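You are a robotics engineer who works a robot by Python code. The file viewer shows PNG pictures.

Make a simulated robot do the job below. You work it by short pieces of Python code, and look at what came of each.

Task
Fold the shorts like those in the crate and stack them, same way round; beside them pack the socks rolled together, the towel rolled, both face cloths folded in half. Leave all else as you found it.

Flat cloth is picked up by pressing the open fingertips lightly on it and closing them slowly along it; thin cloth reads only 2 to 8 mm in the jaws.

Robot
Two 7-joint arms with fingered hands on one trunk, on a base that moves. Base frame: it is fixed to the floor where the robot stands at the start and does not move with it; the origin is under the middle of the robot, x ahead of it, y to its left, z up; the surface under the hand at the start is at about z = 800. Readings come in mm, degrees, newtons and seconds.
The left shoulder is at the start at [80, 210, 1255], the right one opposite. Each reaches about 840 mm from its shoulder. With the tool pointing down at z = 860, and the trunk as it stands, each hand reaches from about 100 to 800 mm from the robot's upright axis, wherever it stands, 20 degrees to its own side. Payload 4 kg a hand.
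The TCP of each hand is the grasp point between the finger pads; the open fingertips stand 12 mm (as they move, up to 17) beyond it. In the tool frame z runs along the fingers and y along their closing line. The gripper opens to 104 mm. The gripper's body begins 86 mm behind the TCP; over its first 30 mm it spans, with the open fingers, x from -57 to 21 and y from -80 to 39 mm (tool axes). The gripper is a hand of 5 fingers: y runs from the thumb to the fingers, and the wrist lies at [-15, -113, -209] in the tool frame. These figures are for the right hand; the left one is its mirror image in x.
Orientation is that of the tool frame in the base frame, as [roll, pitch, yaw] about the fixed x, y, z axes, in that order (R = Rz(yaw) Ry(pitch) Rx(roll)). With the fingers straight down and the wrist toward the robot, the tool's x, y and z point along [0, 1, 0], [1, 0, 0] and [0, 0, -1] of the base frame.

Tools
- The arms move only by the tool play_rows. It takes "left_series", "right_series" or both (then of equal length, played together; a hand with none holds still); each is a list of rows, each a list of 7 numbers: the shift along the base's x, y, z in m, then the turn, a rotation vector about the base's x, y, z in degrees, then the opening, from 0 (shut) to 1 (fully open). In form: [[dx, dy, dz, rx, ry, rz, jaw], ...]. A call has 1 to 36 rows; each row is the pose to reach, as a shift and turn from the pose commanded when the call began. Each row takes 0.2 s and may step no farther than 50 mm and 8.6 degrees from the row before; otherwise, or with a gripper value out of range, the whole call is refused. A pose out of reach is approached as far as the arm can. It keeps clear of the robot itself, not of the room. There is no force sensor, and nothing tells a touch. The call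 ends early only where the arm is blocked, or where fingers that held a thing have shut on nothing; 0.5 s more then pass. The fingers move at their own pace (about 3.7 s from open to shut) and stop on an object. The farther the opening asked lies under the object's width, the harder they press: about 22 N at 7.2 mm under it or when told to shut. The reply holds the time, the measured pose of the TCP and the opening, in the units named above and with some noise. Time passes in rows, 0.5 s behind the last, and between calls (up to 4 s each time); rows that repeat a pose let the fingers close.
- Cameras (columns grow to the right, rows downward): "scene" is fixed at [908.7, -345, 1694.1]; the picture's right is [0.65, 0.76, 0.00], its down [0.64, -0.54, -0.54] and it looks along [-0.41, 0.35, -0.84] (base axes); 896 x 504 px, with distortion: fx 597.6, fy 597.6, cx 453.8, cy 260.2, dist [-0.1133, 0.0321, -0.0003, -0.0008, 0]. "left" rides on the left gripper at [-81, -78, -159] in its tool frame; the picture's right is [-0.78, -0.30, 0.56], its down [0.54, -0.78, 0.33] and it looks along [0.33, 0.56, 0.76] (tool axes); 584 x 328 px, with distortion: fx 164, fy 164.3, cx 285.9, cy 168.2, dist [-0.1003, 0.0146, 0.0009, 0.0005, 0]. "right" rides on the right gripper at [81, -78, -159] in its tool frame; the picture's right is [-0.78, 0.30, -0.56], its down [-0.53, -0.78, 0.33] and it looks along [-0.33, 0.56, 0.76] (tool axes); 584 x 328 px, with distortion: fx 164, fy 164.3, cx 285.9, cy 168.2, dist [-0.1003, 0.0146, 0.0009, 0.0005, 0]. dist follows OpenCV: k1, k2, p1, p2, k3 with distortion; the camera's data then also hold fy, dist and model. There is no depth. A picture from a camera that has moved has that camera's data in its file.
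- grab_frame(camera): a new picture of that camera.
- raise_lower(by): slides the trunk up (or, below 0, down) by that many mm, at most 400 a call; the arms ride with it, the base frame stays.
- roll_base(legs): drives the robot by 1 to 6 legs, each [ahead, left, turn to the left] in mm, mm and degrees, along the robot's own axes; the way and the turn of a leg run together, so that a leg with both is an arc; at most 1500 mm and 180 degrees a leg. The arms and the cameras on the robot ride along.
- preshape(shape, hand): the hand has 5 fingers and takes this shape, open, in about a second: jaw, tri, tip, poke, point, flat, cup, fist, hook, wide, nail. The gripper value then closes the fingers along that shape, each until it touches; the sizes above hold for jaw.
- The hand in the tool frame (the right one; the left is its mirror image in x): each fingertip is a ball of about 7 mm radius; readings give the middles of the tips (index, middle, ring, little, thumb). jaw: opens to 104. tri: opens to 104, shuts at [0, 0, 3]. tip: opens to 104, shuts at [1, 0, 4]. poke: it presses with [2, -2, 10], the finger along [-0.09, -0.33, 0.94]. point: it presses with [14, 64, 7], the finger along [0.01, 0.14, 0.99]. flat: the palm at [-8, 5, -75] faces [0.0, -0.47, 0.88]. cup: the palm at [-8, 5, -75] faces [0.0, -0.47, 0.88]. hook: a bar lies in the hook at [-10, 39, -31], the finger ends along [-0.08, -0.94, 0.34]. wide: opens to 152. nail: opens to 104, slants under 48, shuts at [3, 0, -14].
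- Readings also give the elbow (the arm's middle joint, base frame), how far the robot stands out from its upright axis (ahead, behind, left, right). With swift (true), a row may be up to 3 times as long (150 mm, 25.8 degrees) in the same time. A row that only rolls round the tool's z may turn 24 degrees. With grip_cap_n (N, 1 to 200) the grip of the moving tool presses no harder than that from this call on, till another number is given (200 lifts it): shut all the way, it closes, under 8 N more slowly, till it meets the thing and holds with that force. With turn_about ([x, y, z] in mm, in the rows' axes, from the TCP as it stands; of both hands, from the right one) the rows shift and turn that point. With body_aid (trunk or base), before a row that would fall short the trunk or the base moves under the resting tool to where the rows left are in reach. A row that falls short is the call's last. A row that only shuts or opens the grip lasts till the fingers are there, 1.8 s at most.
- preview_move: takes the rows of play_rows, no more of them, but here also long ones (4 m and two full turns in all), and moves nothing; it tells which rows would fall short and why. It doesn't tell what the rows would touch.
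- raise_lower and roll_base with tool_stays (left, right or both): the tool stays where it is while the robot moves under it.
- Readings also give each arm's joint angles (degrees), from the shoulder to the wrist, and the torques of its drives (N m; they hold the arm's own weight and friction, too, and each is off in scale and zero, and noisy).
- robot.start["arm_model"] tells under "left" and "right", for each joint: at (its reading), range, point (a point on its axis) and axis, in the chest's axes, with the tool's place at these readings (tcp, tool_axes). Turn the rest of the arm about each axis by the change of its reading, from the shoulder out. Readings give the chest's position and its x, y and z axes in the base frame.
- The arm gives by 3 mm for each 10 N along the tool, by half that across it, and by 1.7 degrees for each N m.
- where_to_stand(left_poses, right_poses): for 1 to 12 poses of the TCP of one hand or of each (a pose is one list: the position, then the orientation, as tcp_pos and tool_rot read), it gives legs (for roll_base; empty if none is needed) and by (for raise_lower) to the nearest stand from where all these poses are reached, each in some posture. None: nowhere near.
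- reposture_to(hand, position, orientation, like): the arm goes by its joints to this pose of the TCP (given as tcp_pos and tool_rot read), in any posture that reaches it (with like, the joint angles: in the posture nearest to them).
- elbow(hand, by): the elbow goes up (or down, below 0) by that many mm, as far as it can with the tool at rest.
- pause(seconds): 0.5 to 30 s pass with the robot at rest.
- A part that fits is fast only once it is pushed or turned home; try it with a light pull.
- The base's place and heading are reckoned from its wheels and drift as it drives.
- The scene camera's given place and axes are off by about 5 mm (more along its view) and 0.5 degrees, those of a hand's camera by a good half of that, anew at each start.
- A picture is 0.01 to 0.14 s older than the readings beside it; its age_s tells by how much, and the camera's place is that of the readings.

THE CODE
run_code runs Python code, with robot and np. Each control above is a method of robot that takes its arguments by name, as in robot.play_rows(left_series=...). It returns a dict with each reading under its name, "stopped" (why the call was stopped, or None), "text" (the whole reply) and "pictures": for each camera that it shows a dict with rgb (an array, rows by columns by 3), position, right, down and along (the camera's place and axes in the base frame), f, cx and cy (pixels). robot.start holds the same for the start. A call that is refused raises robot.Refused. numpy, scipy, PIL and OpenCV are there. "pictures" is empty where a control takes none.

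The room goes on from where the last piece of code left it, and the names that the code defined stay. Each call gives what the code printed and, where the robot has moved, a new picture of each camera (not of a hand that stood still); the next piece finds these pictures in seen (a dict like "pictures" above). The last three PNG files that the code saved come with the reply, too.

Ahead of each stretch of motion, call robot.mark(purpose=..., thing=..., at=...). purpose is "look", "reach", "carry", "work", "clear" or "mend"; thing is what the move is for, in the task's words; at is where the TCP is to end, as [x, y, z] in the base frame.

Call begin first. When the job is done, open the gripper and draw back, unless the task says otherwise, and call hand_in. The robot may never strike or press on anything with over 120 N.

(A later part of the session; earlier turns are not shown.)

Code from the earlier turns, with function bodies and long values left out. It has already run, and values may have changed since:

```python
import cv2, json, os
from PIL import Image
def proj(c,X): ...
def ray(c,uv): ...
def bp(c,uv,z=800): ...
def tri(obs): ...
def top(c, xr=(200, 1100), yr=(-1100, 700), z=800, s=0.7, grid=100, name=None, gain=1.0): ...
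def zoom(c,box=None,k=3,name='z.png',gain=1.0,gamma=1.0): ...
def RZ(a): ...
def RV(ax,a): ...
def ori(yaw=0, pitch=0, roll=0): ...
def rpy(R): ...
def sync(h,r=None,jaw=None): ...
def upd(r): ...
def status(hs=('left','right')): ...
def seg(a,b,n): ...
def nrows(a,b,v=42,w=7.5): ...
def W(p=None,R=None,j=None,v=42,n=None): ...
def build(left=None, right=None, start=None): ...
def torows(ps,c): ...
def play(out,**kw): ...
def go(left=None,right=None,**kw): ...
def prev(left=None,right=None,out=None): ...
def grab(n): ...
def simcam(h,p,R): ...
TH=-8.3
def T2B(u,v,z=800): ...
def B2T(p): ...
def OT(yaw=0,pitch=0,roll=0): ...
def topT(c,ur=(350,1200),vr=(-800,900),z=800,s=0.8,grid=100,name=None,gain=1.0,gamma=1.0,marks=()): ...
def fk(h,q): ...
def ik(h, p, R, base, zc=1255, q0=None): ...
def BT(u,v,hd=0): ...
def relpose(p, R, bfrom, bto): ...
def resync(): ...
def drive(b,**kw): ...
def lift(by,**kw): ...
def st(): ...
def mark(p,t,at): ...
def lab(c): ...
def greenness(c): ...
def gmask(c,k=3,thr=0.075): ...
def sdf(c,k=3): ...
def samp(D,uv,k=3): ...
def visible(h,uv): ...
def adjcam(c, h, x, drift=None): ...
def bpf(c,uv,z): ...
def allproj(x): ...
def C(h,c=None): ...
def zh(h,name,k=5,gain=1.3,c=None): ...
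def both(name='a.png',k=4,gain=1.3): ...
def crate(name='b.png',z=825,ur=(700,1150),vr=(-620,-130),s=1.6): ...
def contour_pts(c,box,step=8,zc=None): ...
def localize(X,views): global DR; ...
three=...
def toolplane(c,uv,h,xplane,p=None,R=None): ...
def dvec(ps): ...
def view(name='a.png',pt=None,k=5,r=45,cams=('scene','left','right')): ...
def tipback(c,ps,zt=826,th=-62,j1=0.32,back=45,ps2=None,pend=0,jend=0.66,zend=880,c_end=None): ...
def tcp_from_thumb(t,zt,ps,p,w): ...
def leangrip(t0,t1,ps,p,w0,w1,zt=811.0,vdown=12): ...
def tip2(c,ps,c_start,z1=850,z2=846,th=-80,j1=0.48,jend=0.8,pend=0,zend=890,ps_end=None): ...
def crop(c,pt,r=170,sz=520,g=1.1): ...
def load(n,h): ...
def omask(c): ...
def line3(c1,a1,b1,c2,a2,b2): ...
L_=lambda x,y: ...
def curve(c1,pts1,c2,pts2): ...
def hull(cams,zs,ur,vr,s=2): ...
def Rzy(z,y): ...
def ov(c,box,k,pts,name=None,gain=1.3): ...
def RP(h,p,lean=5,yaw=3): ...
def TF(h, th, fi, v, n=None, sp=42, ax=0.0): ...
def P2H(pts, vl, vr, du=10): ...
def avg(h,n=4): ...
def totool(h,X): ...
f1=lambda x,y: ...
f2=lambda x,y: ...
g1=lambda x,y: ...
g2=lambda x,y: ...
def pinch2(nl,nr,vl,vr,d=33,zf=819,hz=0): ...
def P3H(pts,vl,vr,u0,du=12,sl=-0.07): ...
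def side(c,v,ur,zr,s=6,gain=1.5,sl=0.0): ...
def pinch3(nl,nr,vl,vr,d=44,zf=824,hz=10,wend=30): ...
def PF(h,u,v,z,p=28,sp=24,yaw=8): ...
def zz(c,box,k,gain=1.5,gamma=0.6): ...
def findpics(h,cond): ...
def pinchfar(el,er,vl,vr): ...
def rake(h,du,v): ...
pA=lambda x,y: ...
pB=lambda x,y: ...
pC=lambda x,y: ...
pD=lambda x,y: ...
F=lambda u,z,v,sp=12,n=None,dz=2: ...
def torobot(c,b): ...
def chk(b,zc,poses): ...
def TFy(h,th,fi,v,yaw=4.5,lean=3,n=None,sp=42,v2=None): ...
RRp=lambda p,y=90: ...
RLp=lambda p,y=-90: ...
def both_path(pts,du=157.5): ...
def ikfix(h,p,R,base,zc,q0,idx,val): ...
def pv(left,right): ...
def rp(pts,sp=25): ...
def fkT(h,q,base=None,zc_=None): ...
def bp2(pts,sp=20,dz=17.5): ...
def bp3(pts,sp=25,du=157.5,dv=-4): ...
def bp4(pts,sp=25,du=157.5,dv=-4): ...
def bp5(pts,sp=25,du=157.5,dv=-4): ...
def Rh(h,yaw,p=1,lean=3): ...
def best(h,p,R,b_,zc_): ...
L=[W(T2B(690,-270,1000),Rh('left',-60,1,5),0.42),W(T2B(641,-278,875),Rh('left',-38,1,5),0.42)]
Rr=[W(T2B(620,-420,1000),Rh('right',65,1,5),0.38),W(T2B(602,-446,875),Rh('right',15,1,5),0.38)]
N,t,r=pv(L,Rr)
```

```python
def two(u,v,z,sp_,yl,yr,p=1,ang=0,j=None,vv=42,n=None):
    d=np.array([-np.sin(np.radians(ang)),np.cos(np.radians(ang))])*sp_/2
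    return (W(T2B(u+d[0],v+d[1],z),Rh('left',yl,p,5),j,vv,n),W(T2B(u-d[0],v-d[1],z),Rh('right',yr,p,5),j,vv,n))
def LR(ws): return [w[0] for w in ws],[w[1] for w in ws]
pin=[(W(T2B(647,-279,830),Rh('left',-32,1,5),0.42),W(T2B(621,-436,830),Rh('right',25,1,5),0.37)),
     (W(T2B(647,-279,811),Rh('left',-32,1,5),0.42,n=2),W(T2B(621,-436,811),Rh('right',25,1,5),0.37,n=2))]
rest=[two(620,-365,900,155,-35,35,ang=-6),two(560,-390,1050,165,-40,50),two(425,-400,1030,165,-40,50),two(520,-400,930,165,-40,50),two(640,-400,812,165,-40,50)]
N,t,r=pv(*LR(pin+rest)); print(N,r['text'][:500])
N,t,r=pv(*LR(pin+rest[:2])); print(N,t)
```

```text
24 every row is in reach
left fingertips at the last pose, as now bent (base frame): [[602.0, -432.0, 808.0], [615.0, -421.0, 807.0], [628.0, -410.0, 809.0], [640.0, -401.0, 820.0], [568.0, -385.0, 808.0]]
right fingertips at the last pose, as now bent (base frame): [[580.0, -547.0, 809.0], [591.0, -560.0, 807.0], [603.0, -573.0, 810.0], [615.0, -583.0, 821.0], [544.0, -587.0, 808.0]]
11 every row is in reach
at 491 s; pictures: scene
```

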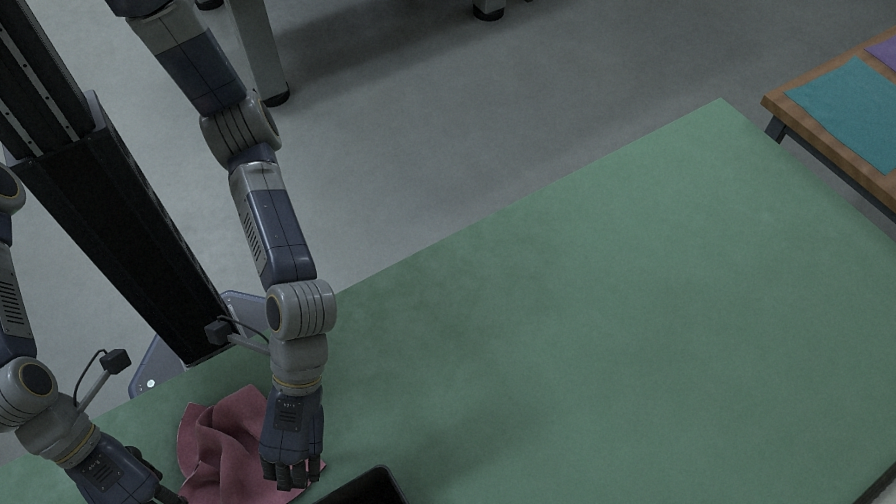

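```python
mark('reach','pink face cloth',T2B(621,-436,811))
cls=[(W(T2B(647+8.5,-279-5.3,811),None,0.0,n=10),W(T2B(621+7,-436+3.3,811),None,0.0,n=10)),(W(n=2),W(n=2))]
go(*LR(pin+cls),grip_cap_n=10); st()
Image.fromarray(np.hstack([zz(avg('left',2),(220,100,470,300),3.6,1.2,0.8),zz(avg('right',2),(130,100,380,300),3.6,1.3,0.8)])).save('h.png')
```

```text
left T [ 655.3 -284.7  812.5] err [-0.3 -0.4  1.5] rerr [ 0.  0. -0.] w 15.8 
  q [23.4, 21.0, -41.2, 52.6, 42.8, -37.8, -37.4] tau [-0.31, 9.48, 1.01, 6.56, 0.09, 0.33, -0.03] elb [ 290.7 -136.5 1106. ] 
  tips [[-6.3, 13.1, 3.4], [11.1, 12.5, 1.4], [26.3, 10.5, -0.4], [43.2, 13.3, -11.7], [-0.7, -4.4, 0.2]] tipz [809.9 810.4 810.8 820.6 812.3]
right T [ 629.3 -432.5  813. ] err [1.3 0.  2. ] rerr [ 0.1 -0.5  0.1] w 13.2 
  q [-60.6, 24.0, 74.2, 58.6, 8.6, -38.7, -46.8] tau [0.8, 6.14, -1.86, 4.01, 0.08, 0.18, -0.08] elb [ 250.9 -493.9 1115. ] 
  tips [[5.8, 11.9, 2.8], [-9.8, 10.5, 1.9], [-27.2, 7.7, 0.5], [-42.0, 10.8, -11.9], [1.2, -6.7, 1.3]] tipz [811.  810.5 810.3 821.5 811.6]
t 496.3 base [70.7, -411.4, -8.2] chest [73.4, -410.2, 1391.6] stopped None
at 496 s; pictures: scene, right, left, h.png
```

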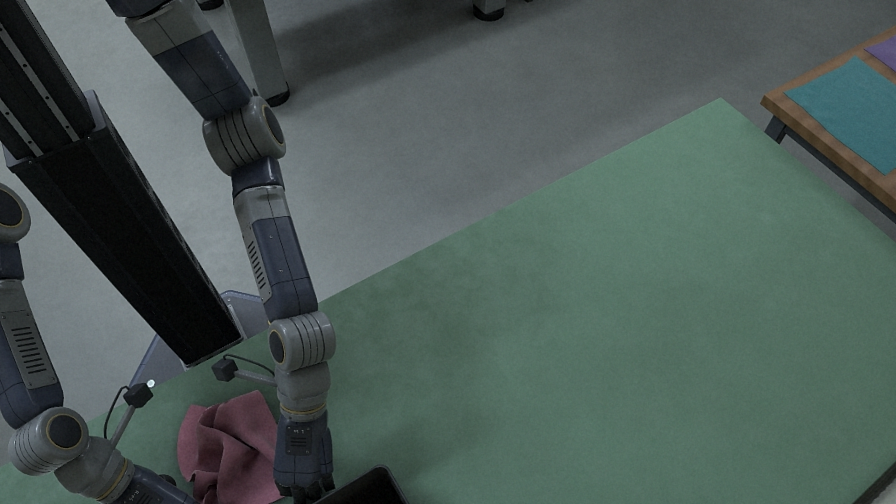

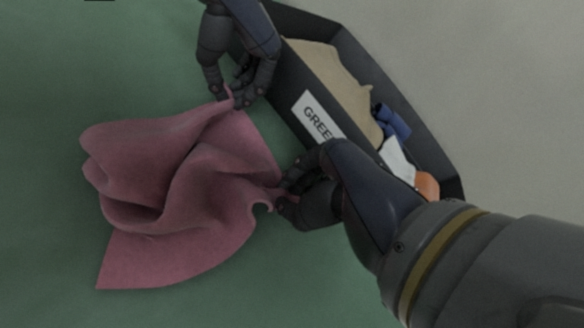

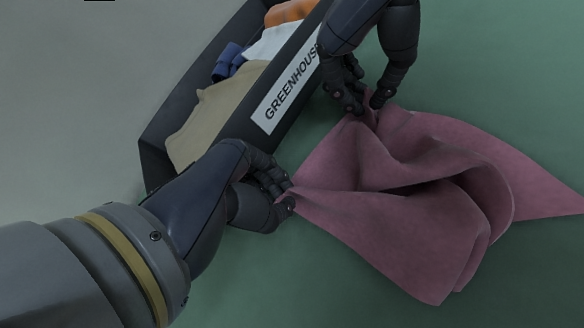

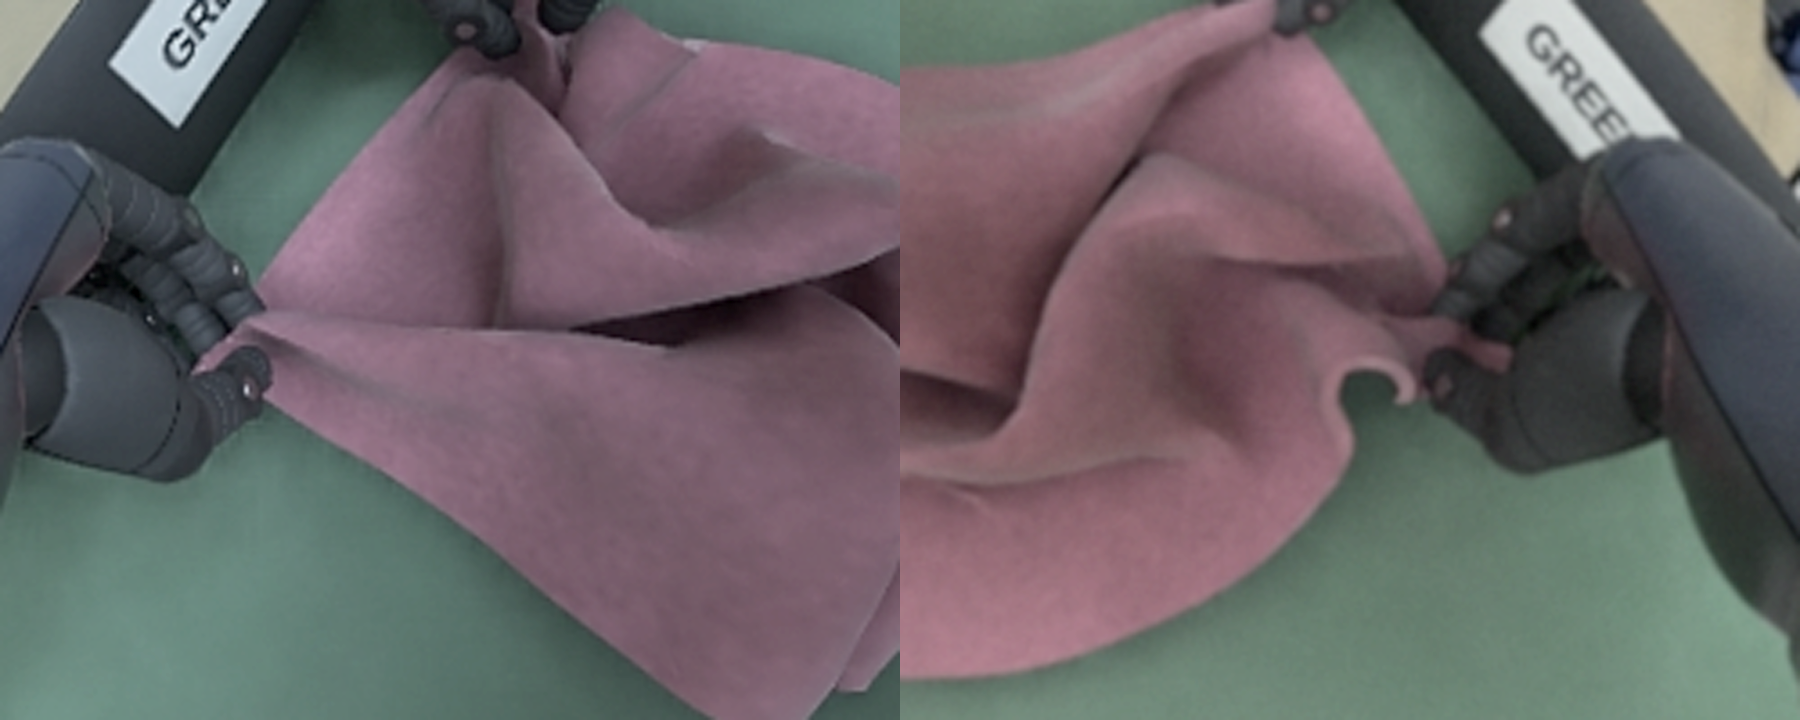

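```python
mark('work','pink face cloth',T2B(560,-472,1060))
up=[(W(T2B(655,-284.5,818),n=2),W(T2B(628,-432.5,818),n=2)),two(632,-362,850,155,-33,28,ang=-9,vv=16),two(610,-372,920,162,-36,38,ang=-5,vv=25),two(550,-392,1060,168,-40,50,vv=32)]
N,t,r=pv(*LR(up)); print(N,t)
if 'every row is in reach' in r['text']:
    go(*LR(up)); st()
    Image.fromarray(np.hstack([zz(avg('left',2),(220,50,520,300),3,1.2,0.8),zz(avg('right',2),(100,50,400,300),3,1.3,0.8)])).save('h.png')
    zoom(grab('scene'),(0,254,400,504),3,'s.png',1.4)
```

```text
14 every row is in reach
left T [ 550.7 -308.3 1059.1] err [ 0.6 -0.4 -0.9] rerr [-0.1  0.2  0.1] w 8.6 
  q [31.2, 10.9, -39.5, 112.7, 28.6, -88.0, -20.7] tau [-0.18, 7.37, 1.29, 7.04, 0.25, 0.62, -0.03] elb [ 239.6 -153.  1094. ] 
  tips [[-5.9, 12.5, 4.0], [11.8, 10.1, 3.2], [25.9, 8.3, -0.5], [43.6, 10.1, -12.1], [-0.9, -5.6, 1.5]] tipz [1055.8 1055.  1057.4 1067.4 1057.6]
right T [ 550.3 -476.4 1059.5] err [ 0.3 -0.5 -0.5] rerr [-0.  -0.1  0. ] w 8.2 
  q [-58.8, 23.9, 67.2, 109.3, 13.0, -101.8, -53.7] tau [1.17, 6.41, -1.99, 5.03, 0.61, 0.52, -0.04] elb [ 253.6 -498.6 1114. ] 
  tips [[6.7, 12.2, 3.4], [-10.6, 10.3, 4.4], [-27.1, 6.2, 0.7], [-43.3, 8.3, -12.2], [2.4, -6.3, 0.6]] tipz [1056.9 1054.4 1056.6 1068.1 1059. ]
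t 500.2 base [70.7, -411.4, -8.2] chest [74.4, -410.5, 1391.4] stopped None
at 502 s; pictures: scene, right, left, h.png, s.png
```

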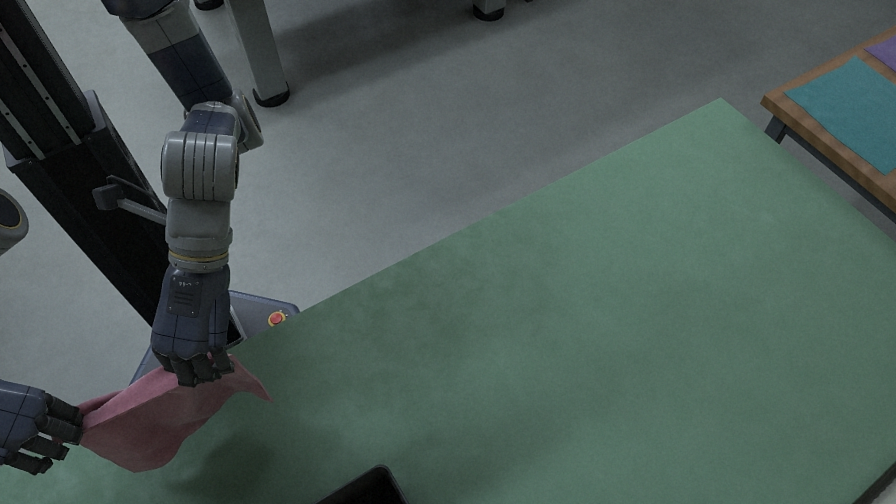

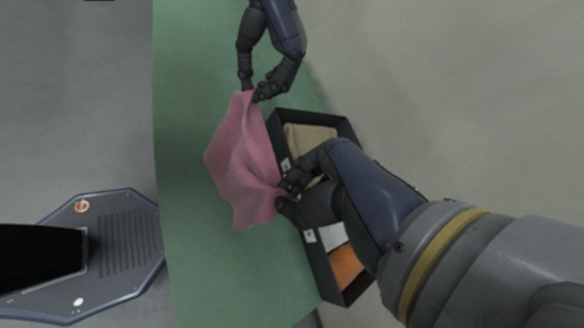

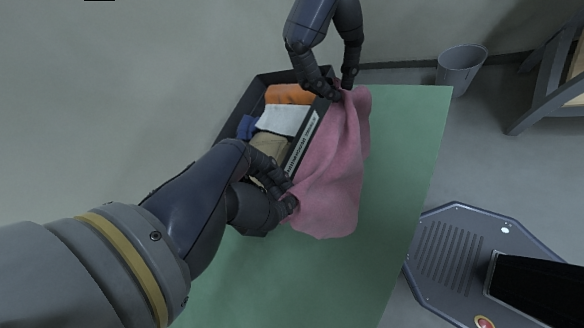

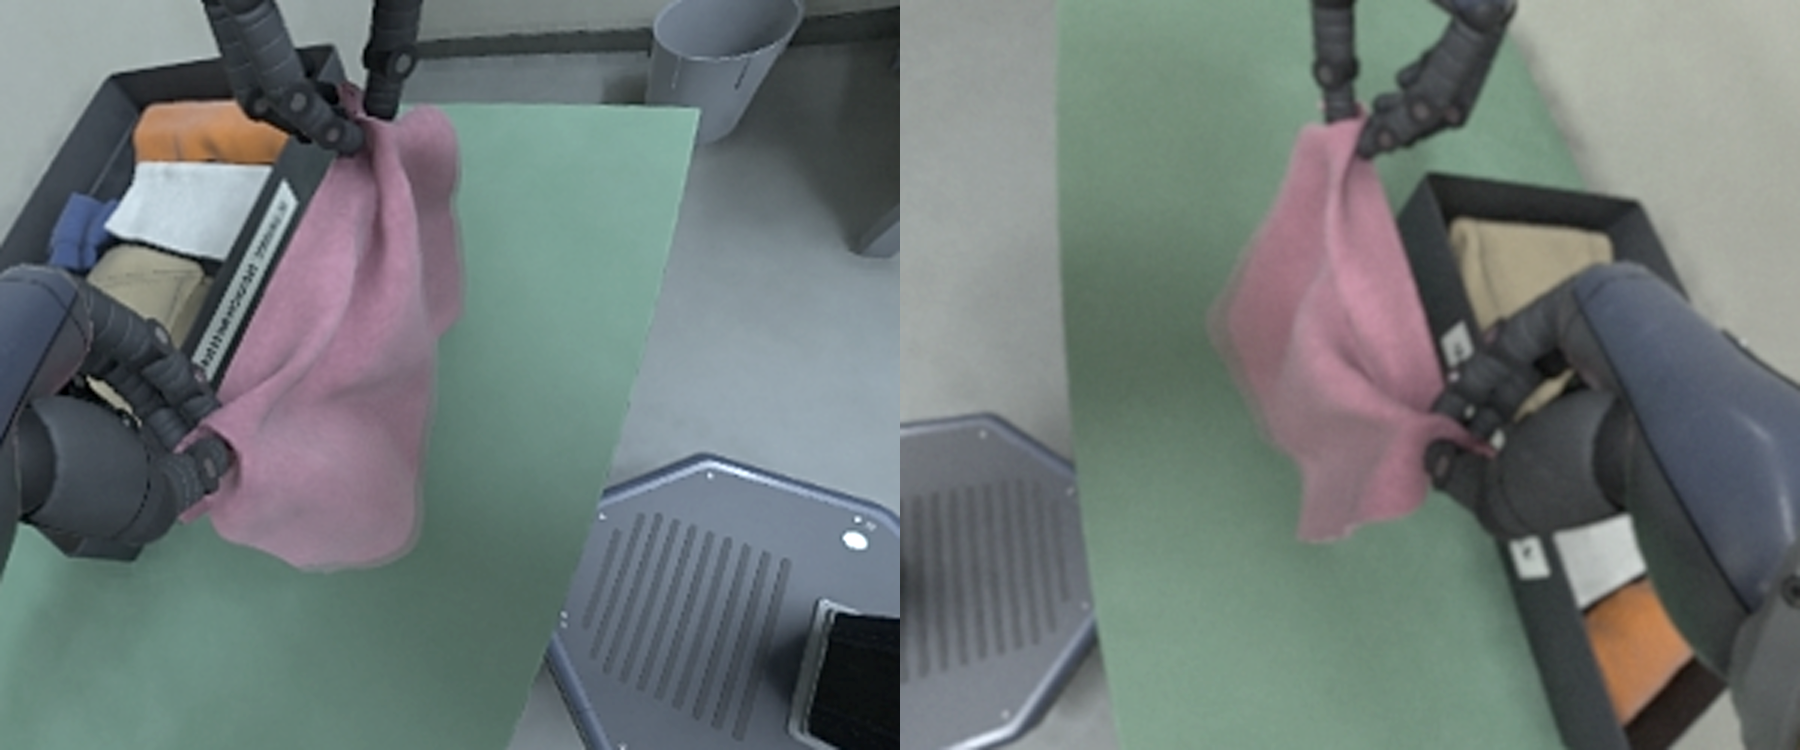

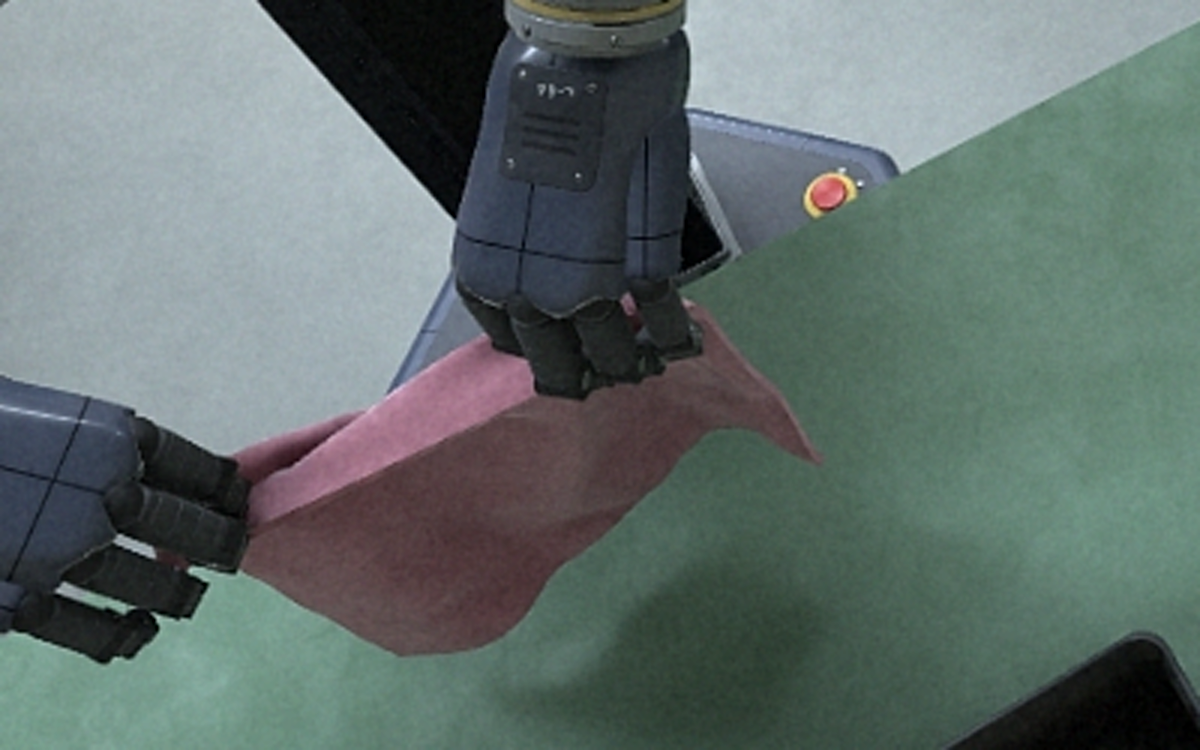

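```python
robot.pause(seconds=1.0) if False else None
cs=C('scene',grab('scene')); cl=C('left',grab('left')); cr=C('right',grab('right'))
Image.fromarray(np.hstack([zz(cl,(270,70,400,250),4,1.2,0.8),zz(cr,(180,70,310,250),4,1.3,0.8),zz(cs,(70,324,290,504),4,1.4,0.8)])).save('h.png')
for u in (530,550,570):
    for uv in ((273.3,408),(133.3,472.3),(165,465),(185,440),(240,396)):
        d=ray(cs,uv)[0]; P=cs['position']; Pt=B2T(P); dt=RZ(-TH).apply(d); s_=(u-Pt[0])/dt[0]; print(np.round(Pt+s_*dt),end=' ')
    print()
```

```text
[ 530. -284.  787.] [ 530. -502.  824.] [ 530. -465.  794.] [ 530. -414.  837.] [ 530. -311.  879.] 
[ 550. -280.  830.] [ 550. -488.  865.] [ 550. -453.  836.] [ 550. -404.  878.] [ 550. -306.  918.] 
[ 570. -276.  873.] [ 570. -474.  907.] [ 570. -441.  879.] [ 570. -395.  919.] [ 570. -301.  956.]
at 504 s; pictures: h.png
```

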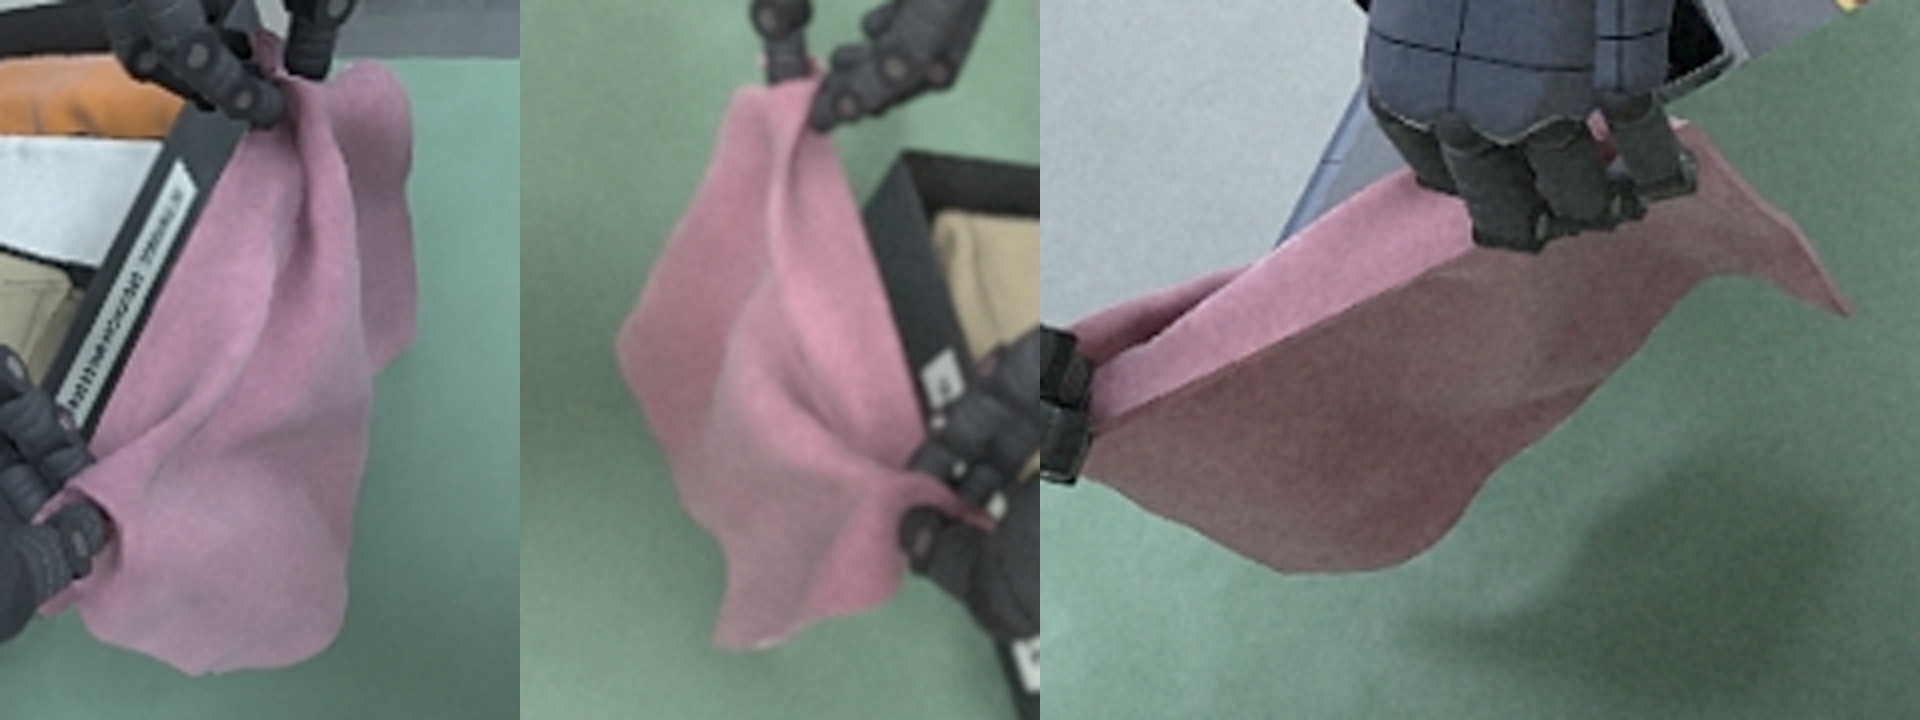

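```python
lay=[two(470,-398,1060,168,-40,50,vv=25),two(378,-400,1055,168,-40,50,vv=18),two(372,-400,1000,168,-40,50,vv=15),two(430,-400,985,168,-40,48,vv=15),two(520,-400,915,168,-38,44,vv=20),two(590,-400,865,168,-36,40,vv=20),two(645,-400,835,168,-34,35,vv=18)]
N,t,r=pv(*LR(lay)); print(N,t)
if 'every row is in reach' in r['text']:
    mark('work','pink face cloth',T2B(655,-484,815))
    go(*LR(lay)); st()
    Image.fromarray(np.hstack([zz(avg('left',2),(220,28,584,328),2.6,1.2,0.8),zz(avg('right',2),(40,28,404,328),2.6,1.3,0.8)])).save('h.png')
    three((370,740),(-580,-220),z=804,s=1.7,name='a.png')
```

```text
33 every row is in reach
left T [ 645.2 -316.1  834.3] err [ 0.2 -0.1 -0.7] rerr [-0.   0.1 -0.3] w 8.6 
  q [18.6, 18.0, -36.5, 59.6, 36.0, -42.2, -32.9] tau [0.56, 10.12, 1.61, 8.96, 0.07, 0.62, -0.02] elb [ 280.6 -150.1 1102. ] 
  tips [[-6.5, 12.6, 4.0], [11.8, 10.1, 3.2], [25.9, 8.3, -0.5], [43.6, 10.1, -12.1], [-0.9, -5.6, 1.5]] tipz [831.1 830.2 832.6 842.6 832.8]
right T [ 645.5 -484.1  834.5] err [ 0.5 -0.2 -0.5] rerr [-0.1 -0.  -0.1] w 8.2 
  q [-45.4, 26.3, 69.8, 59.7, 12.9, -53.6, -65.5] tau [1.47, 8.42, -2.41, 5.84, 0.49, 0.39, -0.06] elb [ 285.6 -503.  1120. ] 
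  tips [[6.7, 12.2, 3.4], [-9.5, 11.1, 4.2], [-27.1, 6.2, 0.7], [-43.3, 8.3, -12.2], [1.5, -5.9, 0.8]] tipz [831.9 829.7 831.6 843.1 833.7]
t 511.3 base [70.7, -411.4, -8.2] chest [74.7, -410.7, 1391.6] stopped None
at 511 s; pictures: scene, right, left, h.png, a.png
```

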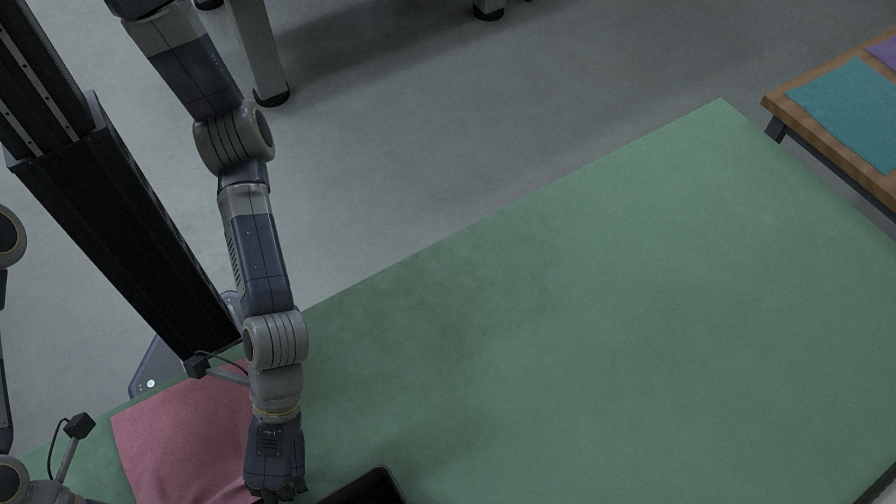

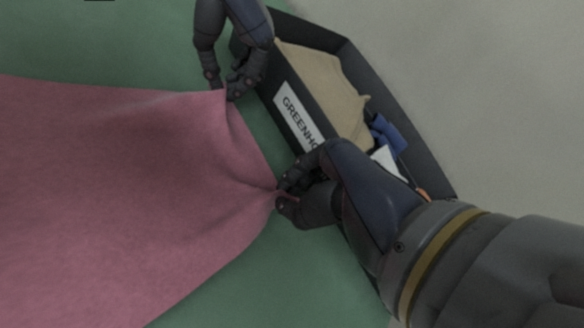

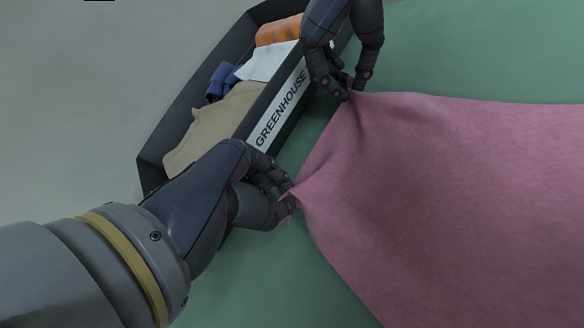

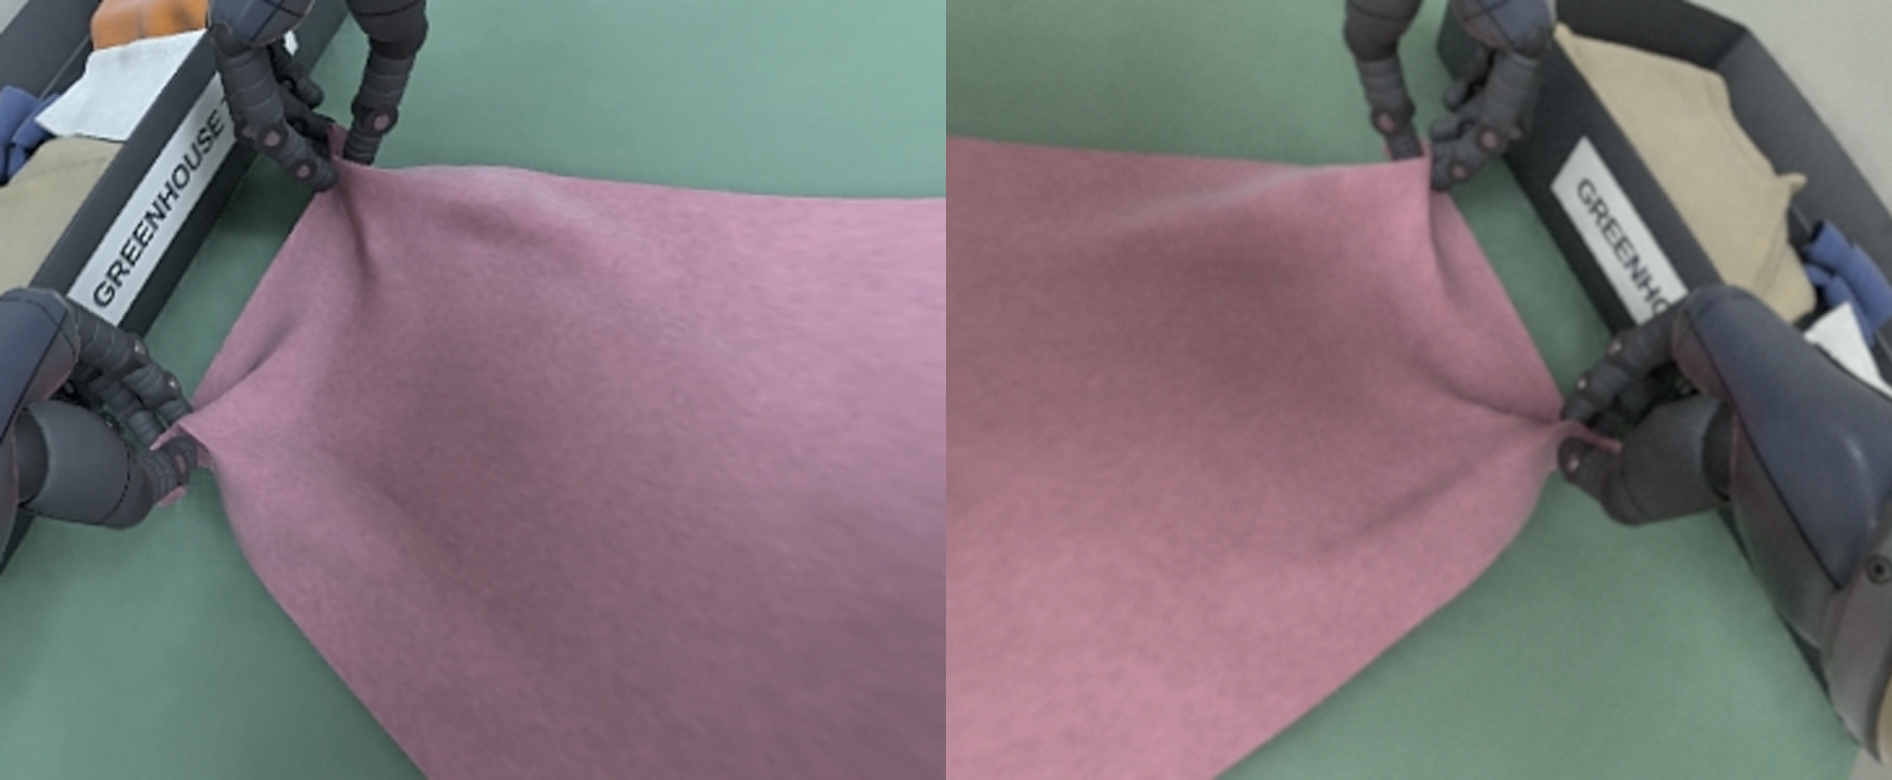

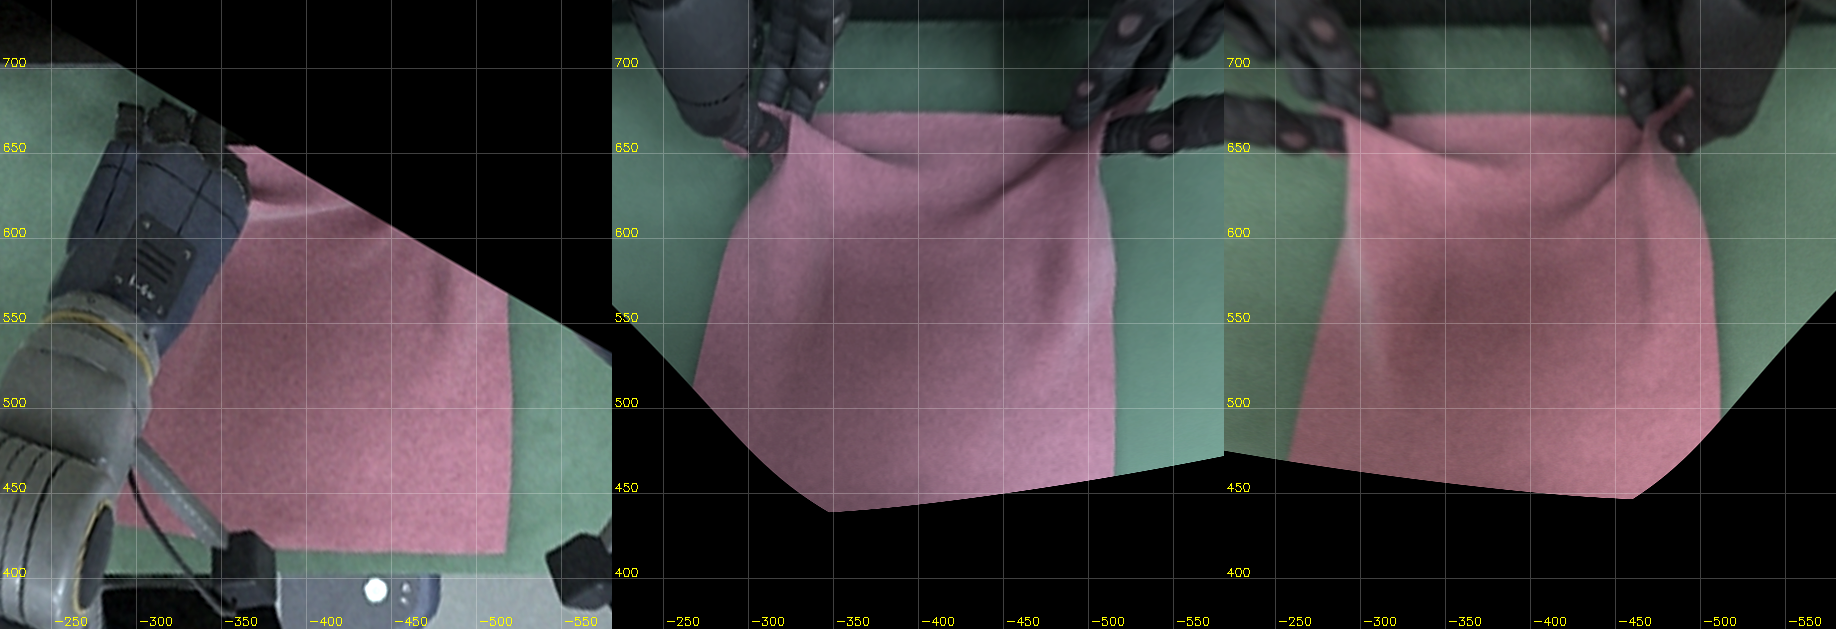

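```python
rel=[two(651,-400,817,168,-34,35,vv=12),two(655,-400,815,190,-34,35,j=0.36,n=6),two(655,-400,817,194,-34,35,j=0.36,n=1),two(650,-400,850,200,-36,37,j=0.4,vv=18),two(630,-400,905,215,-45,48,j=0.45,vv=30)]
N,t,r=pv(*LR(rel)); print(N,t)
if 'every row is in reach' in r['text']:
    mark('clear','pink face cloth',T2B(630,-507,905))
    go(*LR(rel)); st()
    Image.fromarray(np.hstack([zz(avg('left',2),(220,28,584,328),2.6,1.2,0.8),zz(avg('right',2),(40,28,404,328),2.6,1.3,0.8)])).save('h.png')
    three((370,740),(-580,-220),z=804,s=1.7,name='a.png')
```

```text
13 every row is in reach
left T [ 630.  -292.1  903.9] err [ 0.   0.4 -1.1] rerr [-0.1 -0.2  0.1] w 44.6 
  q [28.5, 17.5, -38.4, 74.0, 39.8, -60.9, -43.3] tau [-0.65, 10.05, 1.35, 8.48, 0.52, 0.35, 0.05] elb [ 270.  -139.5 1101. ] 
  tips [[-6.2, 30.1, 3.4], [10.5, 30.5, 3.8], [27.2, 30.1, 0.0], [43.1, 32.0, -12.5], [-0.6, -30.6, 2.6]] tipz [901.7 899.9 902.2 913.3 900.7]
right T [ 630.8 -507.7  905.2] err [ 0.8 -0.3  0.2] rerr [-0.2 -0.1  0. ] w 45.2 
  q [-41.0, 26.6, 65.2, 72.5, 13.8, -75.8, -72.5] tau [1.18, 8.79, -2.68, 5.47, 0.82, 0.1, -0.04] elb [ 293.5 -509.  1120. ] 
  tips [[6.3, 30.6, 3.6], [-11.4, 29.6, 4.3], [-28.0, 31.9, 0.2], [-43.5, 32.2, -13.0], [0.4, -31.0, 3.3]] tipz [902.7 900.5 903.2 915.1 901.4]
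t 514.4 base [70.7, -411.4, -8.2] chest [74.6, -410.6, 1392.0] stopped None
at 514 s; pictures: scene, right, left, h.png, a.png
```

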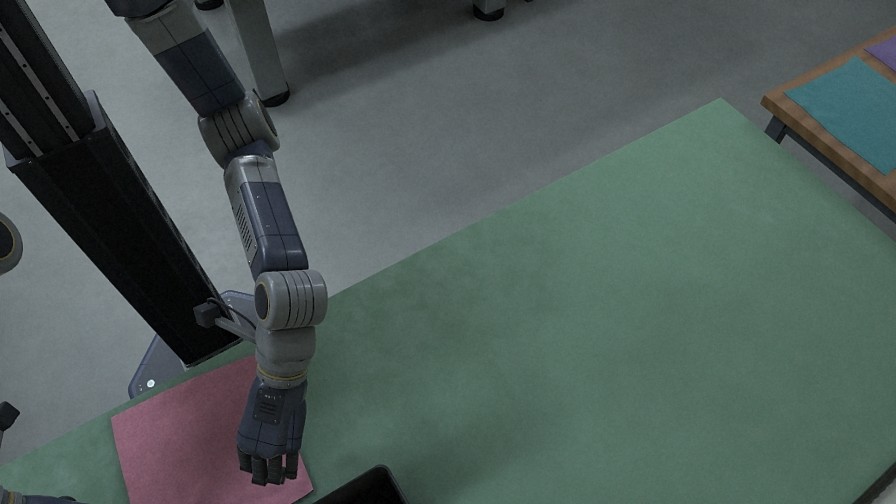

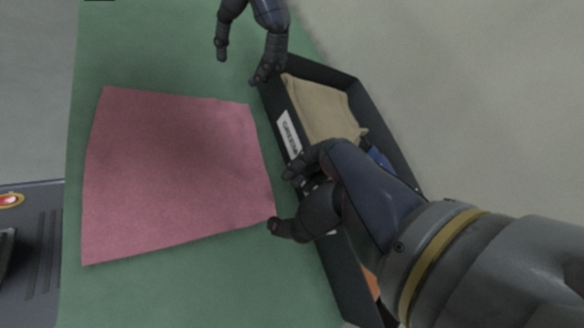

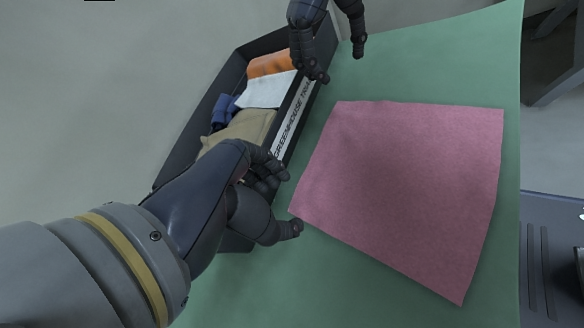

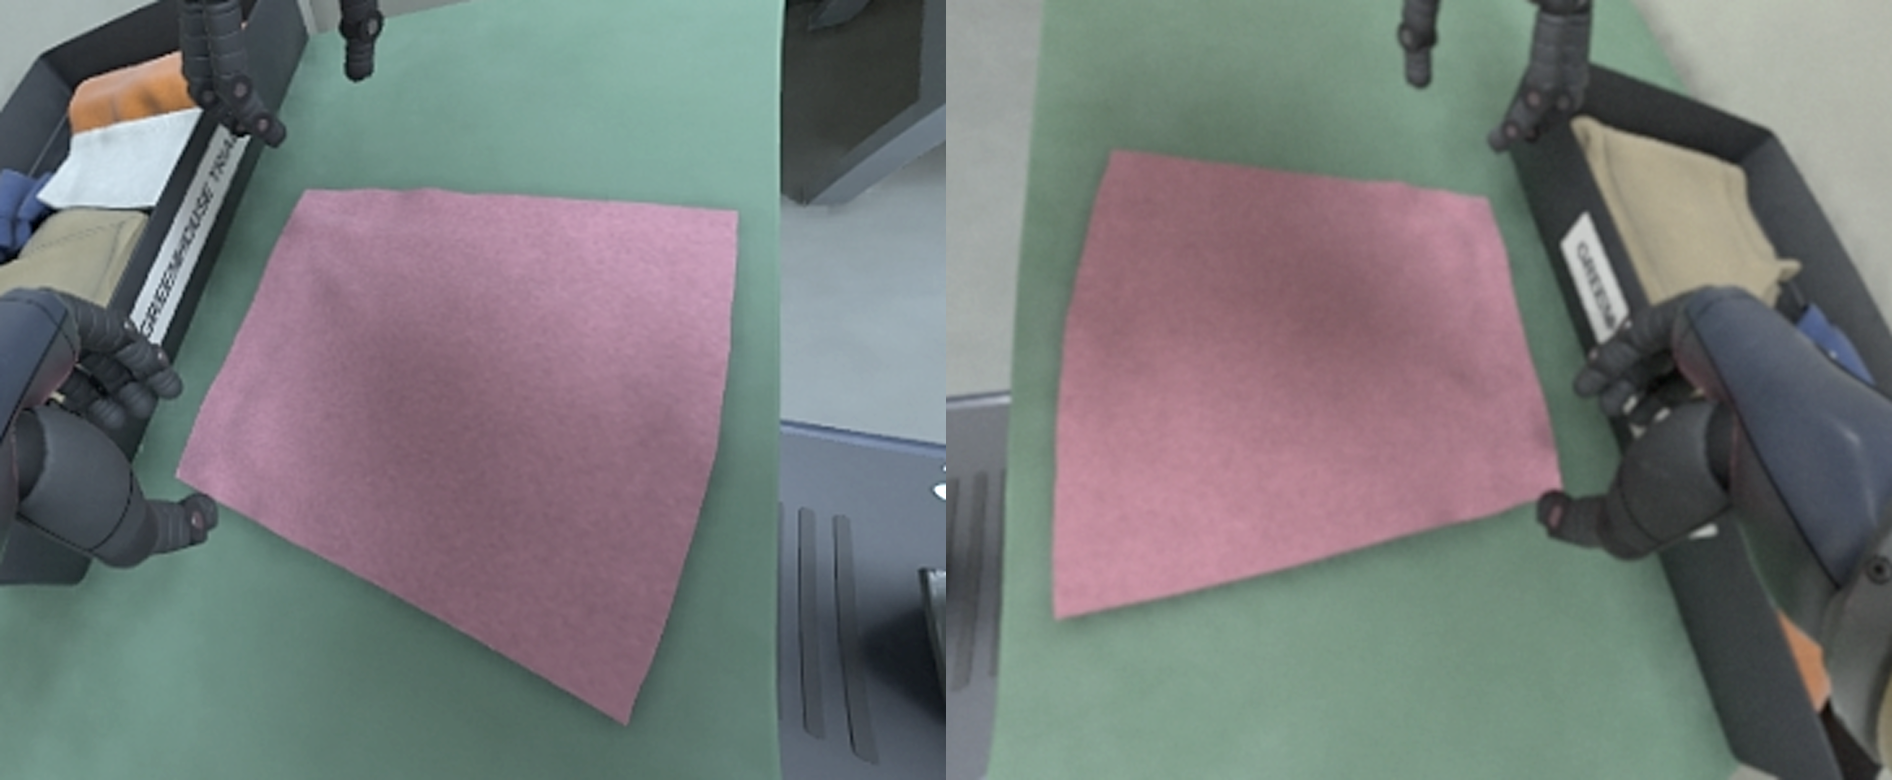

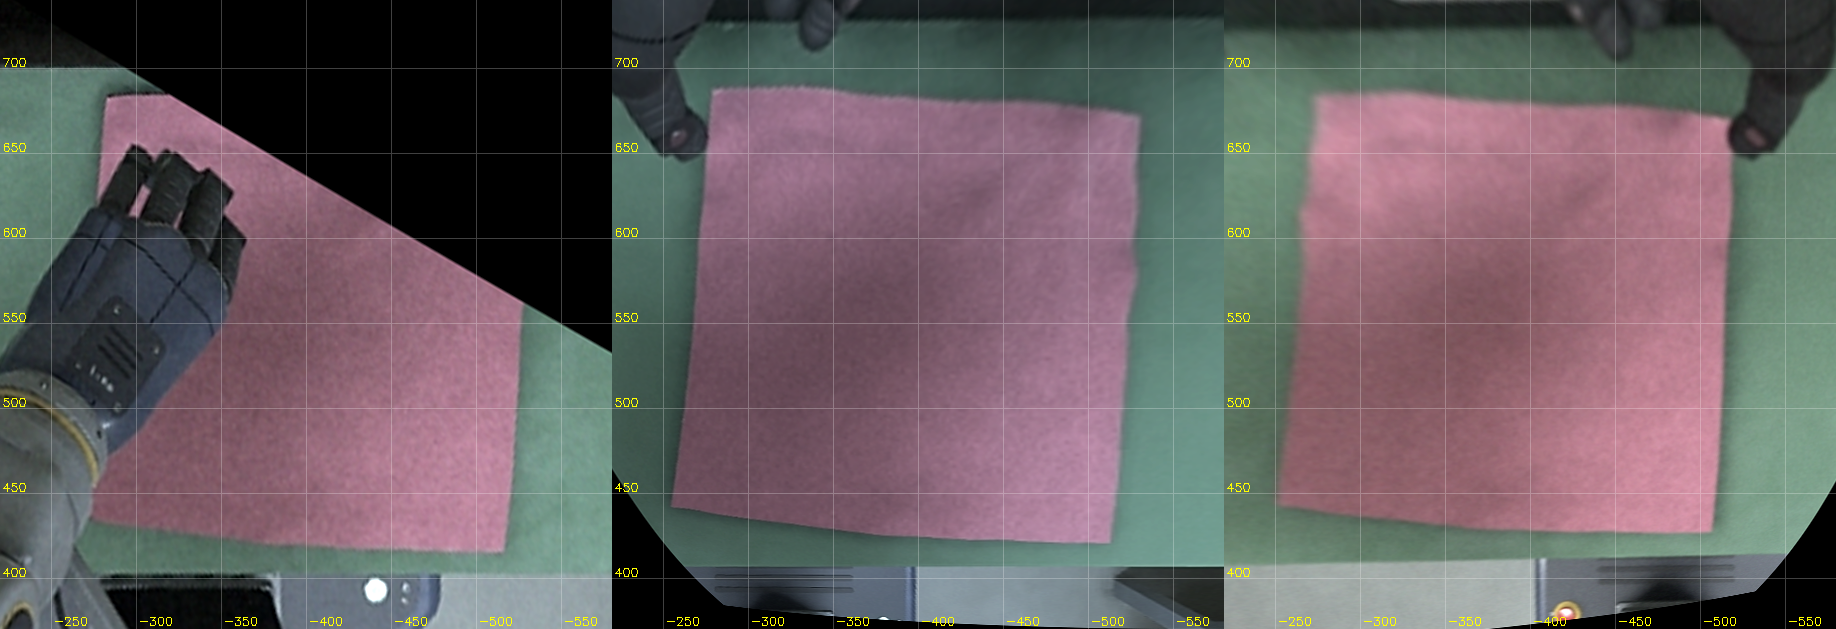

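```python
cl=avg('left'); cr=avg('right')
def corners(c):
    s_=3.0; im=topT(c,(400,720),(-560,-230),z=803.5,s=s_,grid=10000).astype(float)
    m=((im[...,0]-im[...,1])>12).astype(np.uint8); m=cv2.morphologyEx(m,cv2.MORPH_OPEN,np.ones((5,5)))
    n,lab,stt,_=cv2.connectedComponentsWithStats(m); k=1+np.argmax(stt[1:,4]); m=(lab==k)
    out=[]
    for u in (460,477,500,550,600,631,655):
        xs=np.where(m[int((720-u)*s_)])[0]; a_,b_=-230-xs[0]/s_,-230-xs[-1]/s_; out.append((u,round(a_,1),round(b_,1),round((a_+b_)/2,1),round(a_-b_)))
    for v in (-385,-400):
        ys=np.where(m[:,int((-230-v)*s_)])[0]; out.append((v,round(720-ys[0]/s_,1),round(720-ys[-1]/s_,1)))
    return out
for c in (cl,cr): print(corners(c))
YL,YR=-94.2,85.8
RLp_=Rh('left',YL,1,3); RRp_=Rh('right',YR,1,3)
app=[(W(T2B(633,-320,890),Rh('left',-70,1,4),0.45),W(T2B(510,-470,890),Rh('right',68,1,4),0.45)),(W(T2B(632,-397,850),RLp_,0.45),W(T2B(476,-386,850),RRp_,0.45))]
dn=[(W(T2B(632,-397,811),RLp_),W(T2B(476,-386,811),RRp_))]
upp=[(W(T2B(632,-397,1025),RLp_),W(T2B(476,-386,1025),RRp_))]
N,t,r=pv(*LR(app+dn)); print(N,t)
N,t,r=pv(*LR(app+dn+upp)); print(N,t)
```

```text
[(460, np.float64(-257.7), np.float64(-517.0), np.float64(-387.3), 259), (477, np.float64(-260.0), np.float64(-518.0), np.float64(-389.0), 258), (500, np.float64(-263.0), np.float64(-519.7), np.float64(-391.3), 257), (550, np.float64(-268.7), np.float64(-522.3), np.float64(-395.5), 254), (600, np.float64(-271.3), np.float64(-525.7), np.float64(-398.5), 254), (631, np.float64(-275.0), np.float64(-527.7), np.float64(-401.3), 253), (655, np.float64(-276.0), np.float64(-528.3), np.float64(-402.2), 252), (-385, np.float64(682.7), np.float64(425.3)), (-400, np.float64(681.7), np.float64(424.7))]
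[(460, np.float64(-253.0), np.float64(-510.0), np.float64(-381.5), 257), (477, np.float64(-255.3), np.float64(-511.0), np.float64(-383.2), 256), (500, np.float64(-258.3), np.float64(-512.3), np.float64(-385.3), 254), (550, np.float64(-264.0), np.float64(-514.0), np.float64(-389.0), 250), (600, np.float64(-266.3), np.float64(-516.7), np.float64(-391.5), 250), (631, np.float64(-270.0), np.float64(-518.0), np.float64(-394.0), 248), (655, np.float64(-272.0), np.float64(-518.0), np.float64(-395.0), 246), (-385, np.float64(680.0), np.float64(428.7)), (-400, np.float64(679.0), np.float64(428.3))]
9 every row is in reach
15 every row is in reach
at 514 s; pictures: scene
```

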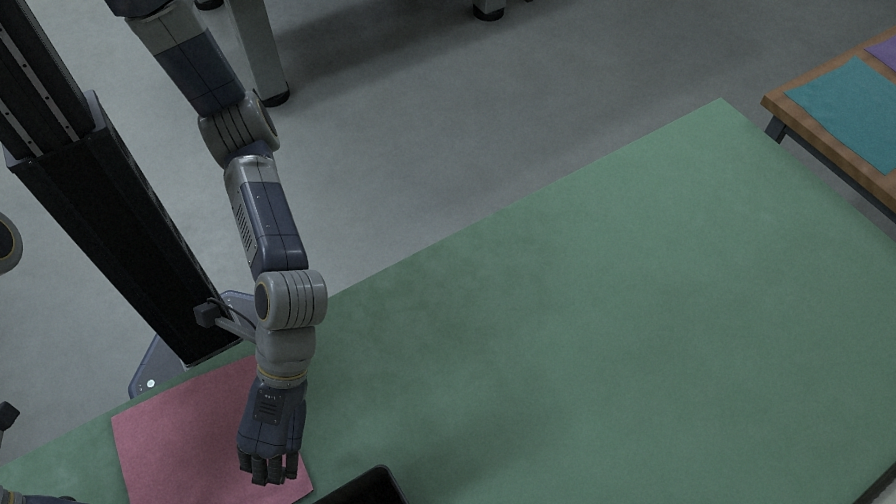

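```python
mark('reach','pink face cloth',T2B(476,-386,811))
go(*LR(app)); st()
cl=avg('left'); cr=avg('right')
three((370,740),(-580,-220),z=803.5,s=1.7,name='a.png',marks=[(476,-386),(632,-397)])
```

```text
left T [ 632.4 -397.2  848.8] err [ 0.3 -0.2 -1.2] rerr [-0.  -0.1  0.1] w 45.2 
  q [-1.1, 42.7, -39.3, 27.9, 70.1, -64.0, -91.6] tau [0.02, 15.4, 1.56, 7.33, 0.68, -0.03, 0.04] elb [ 402.7 -176.6 1161. ] 
  tips [[-6.4, 31.1, 4.1], [10.5, 30.5, 3.8], [27.2, 30.1, 0.0], [43.1, 32.0, -12.5], [-0.6, -30.6, 2.6]] tipz [845.6 845.  847.9 859.7 845.7]
right T [ 476.3 -385.9  849.8] err [ 0.3  0.1 -0.2] rerr [0.  0.2 0. ] w 45.5 
  q [-72.0, 6.9, 59.1, 75.6, 32.7, -72.7, -80.4] tau [0.69, 4.3, -0.83, 6.24, 1.0, 0.12, -0.02] elb [ 202.2 -575.8 1093. ] 
  tips [[6.3, 30.6, 3.6], [-11.4, 29.6, 4.3], [-28.0, 31.9, 0.2], [-43.5, 32.2, -13.0], [0.4, -31.0, 3.3]] tipz [847.1 845.4 848.6 860.9 846. ]
t 516.6 base [70.7, -411.4, -8.2] chest [74.8, -410.7, 1392.1] stopped None
at 517 s; pictures: scene, right, left, a.png
```

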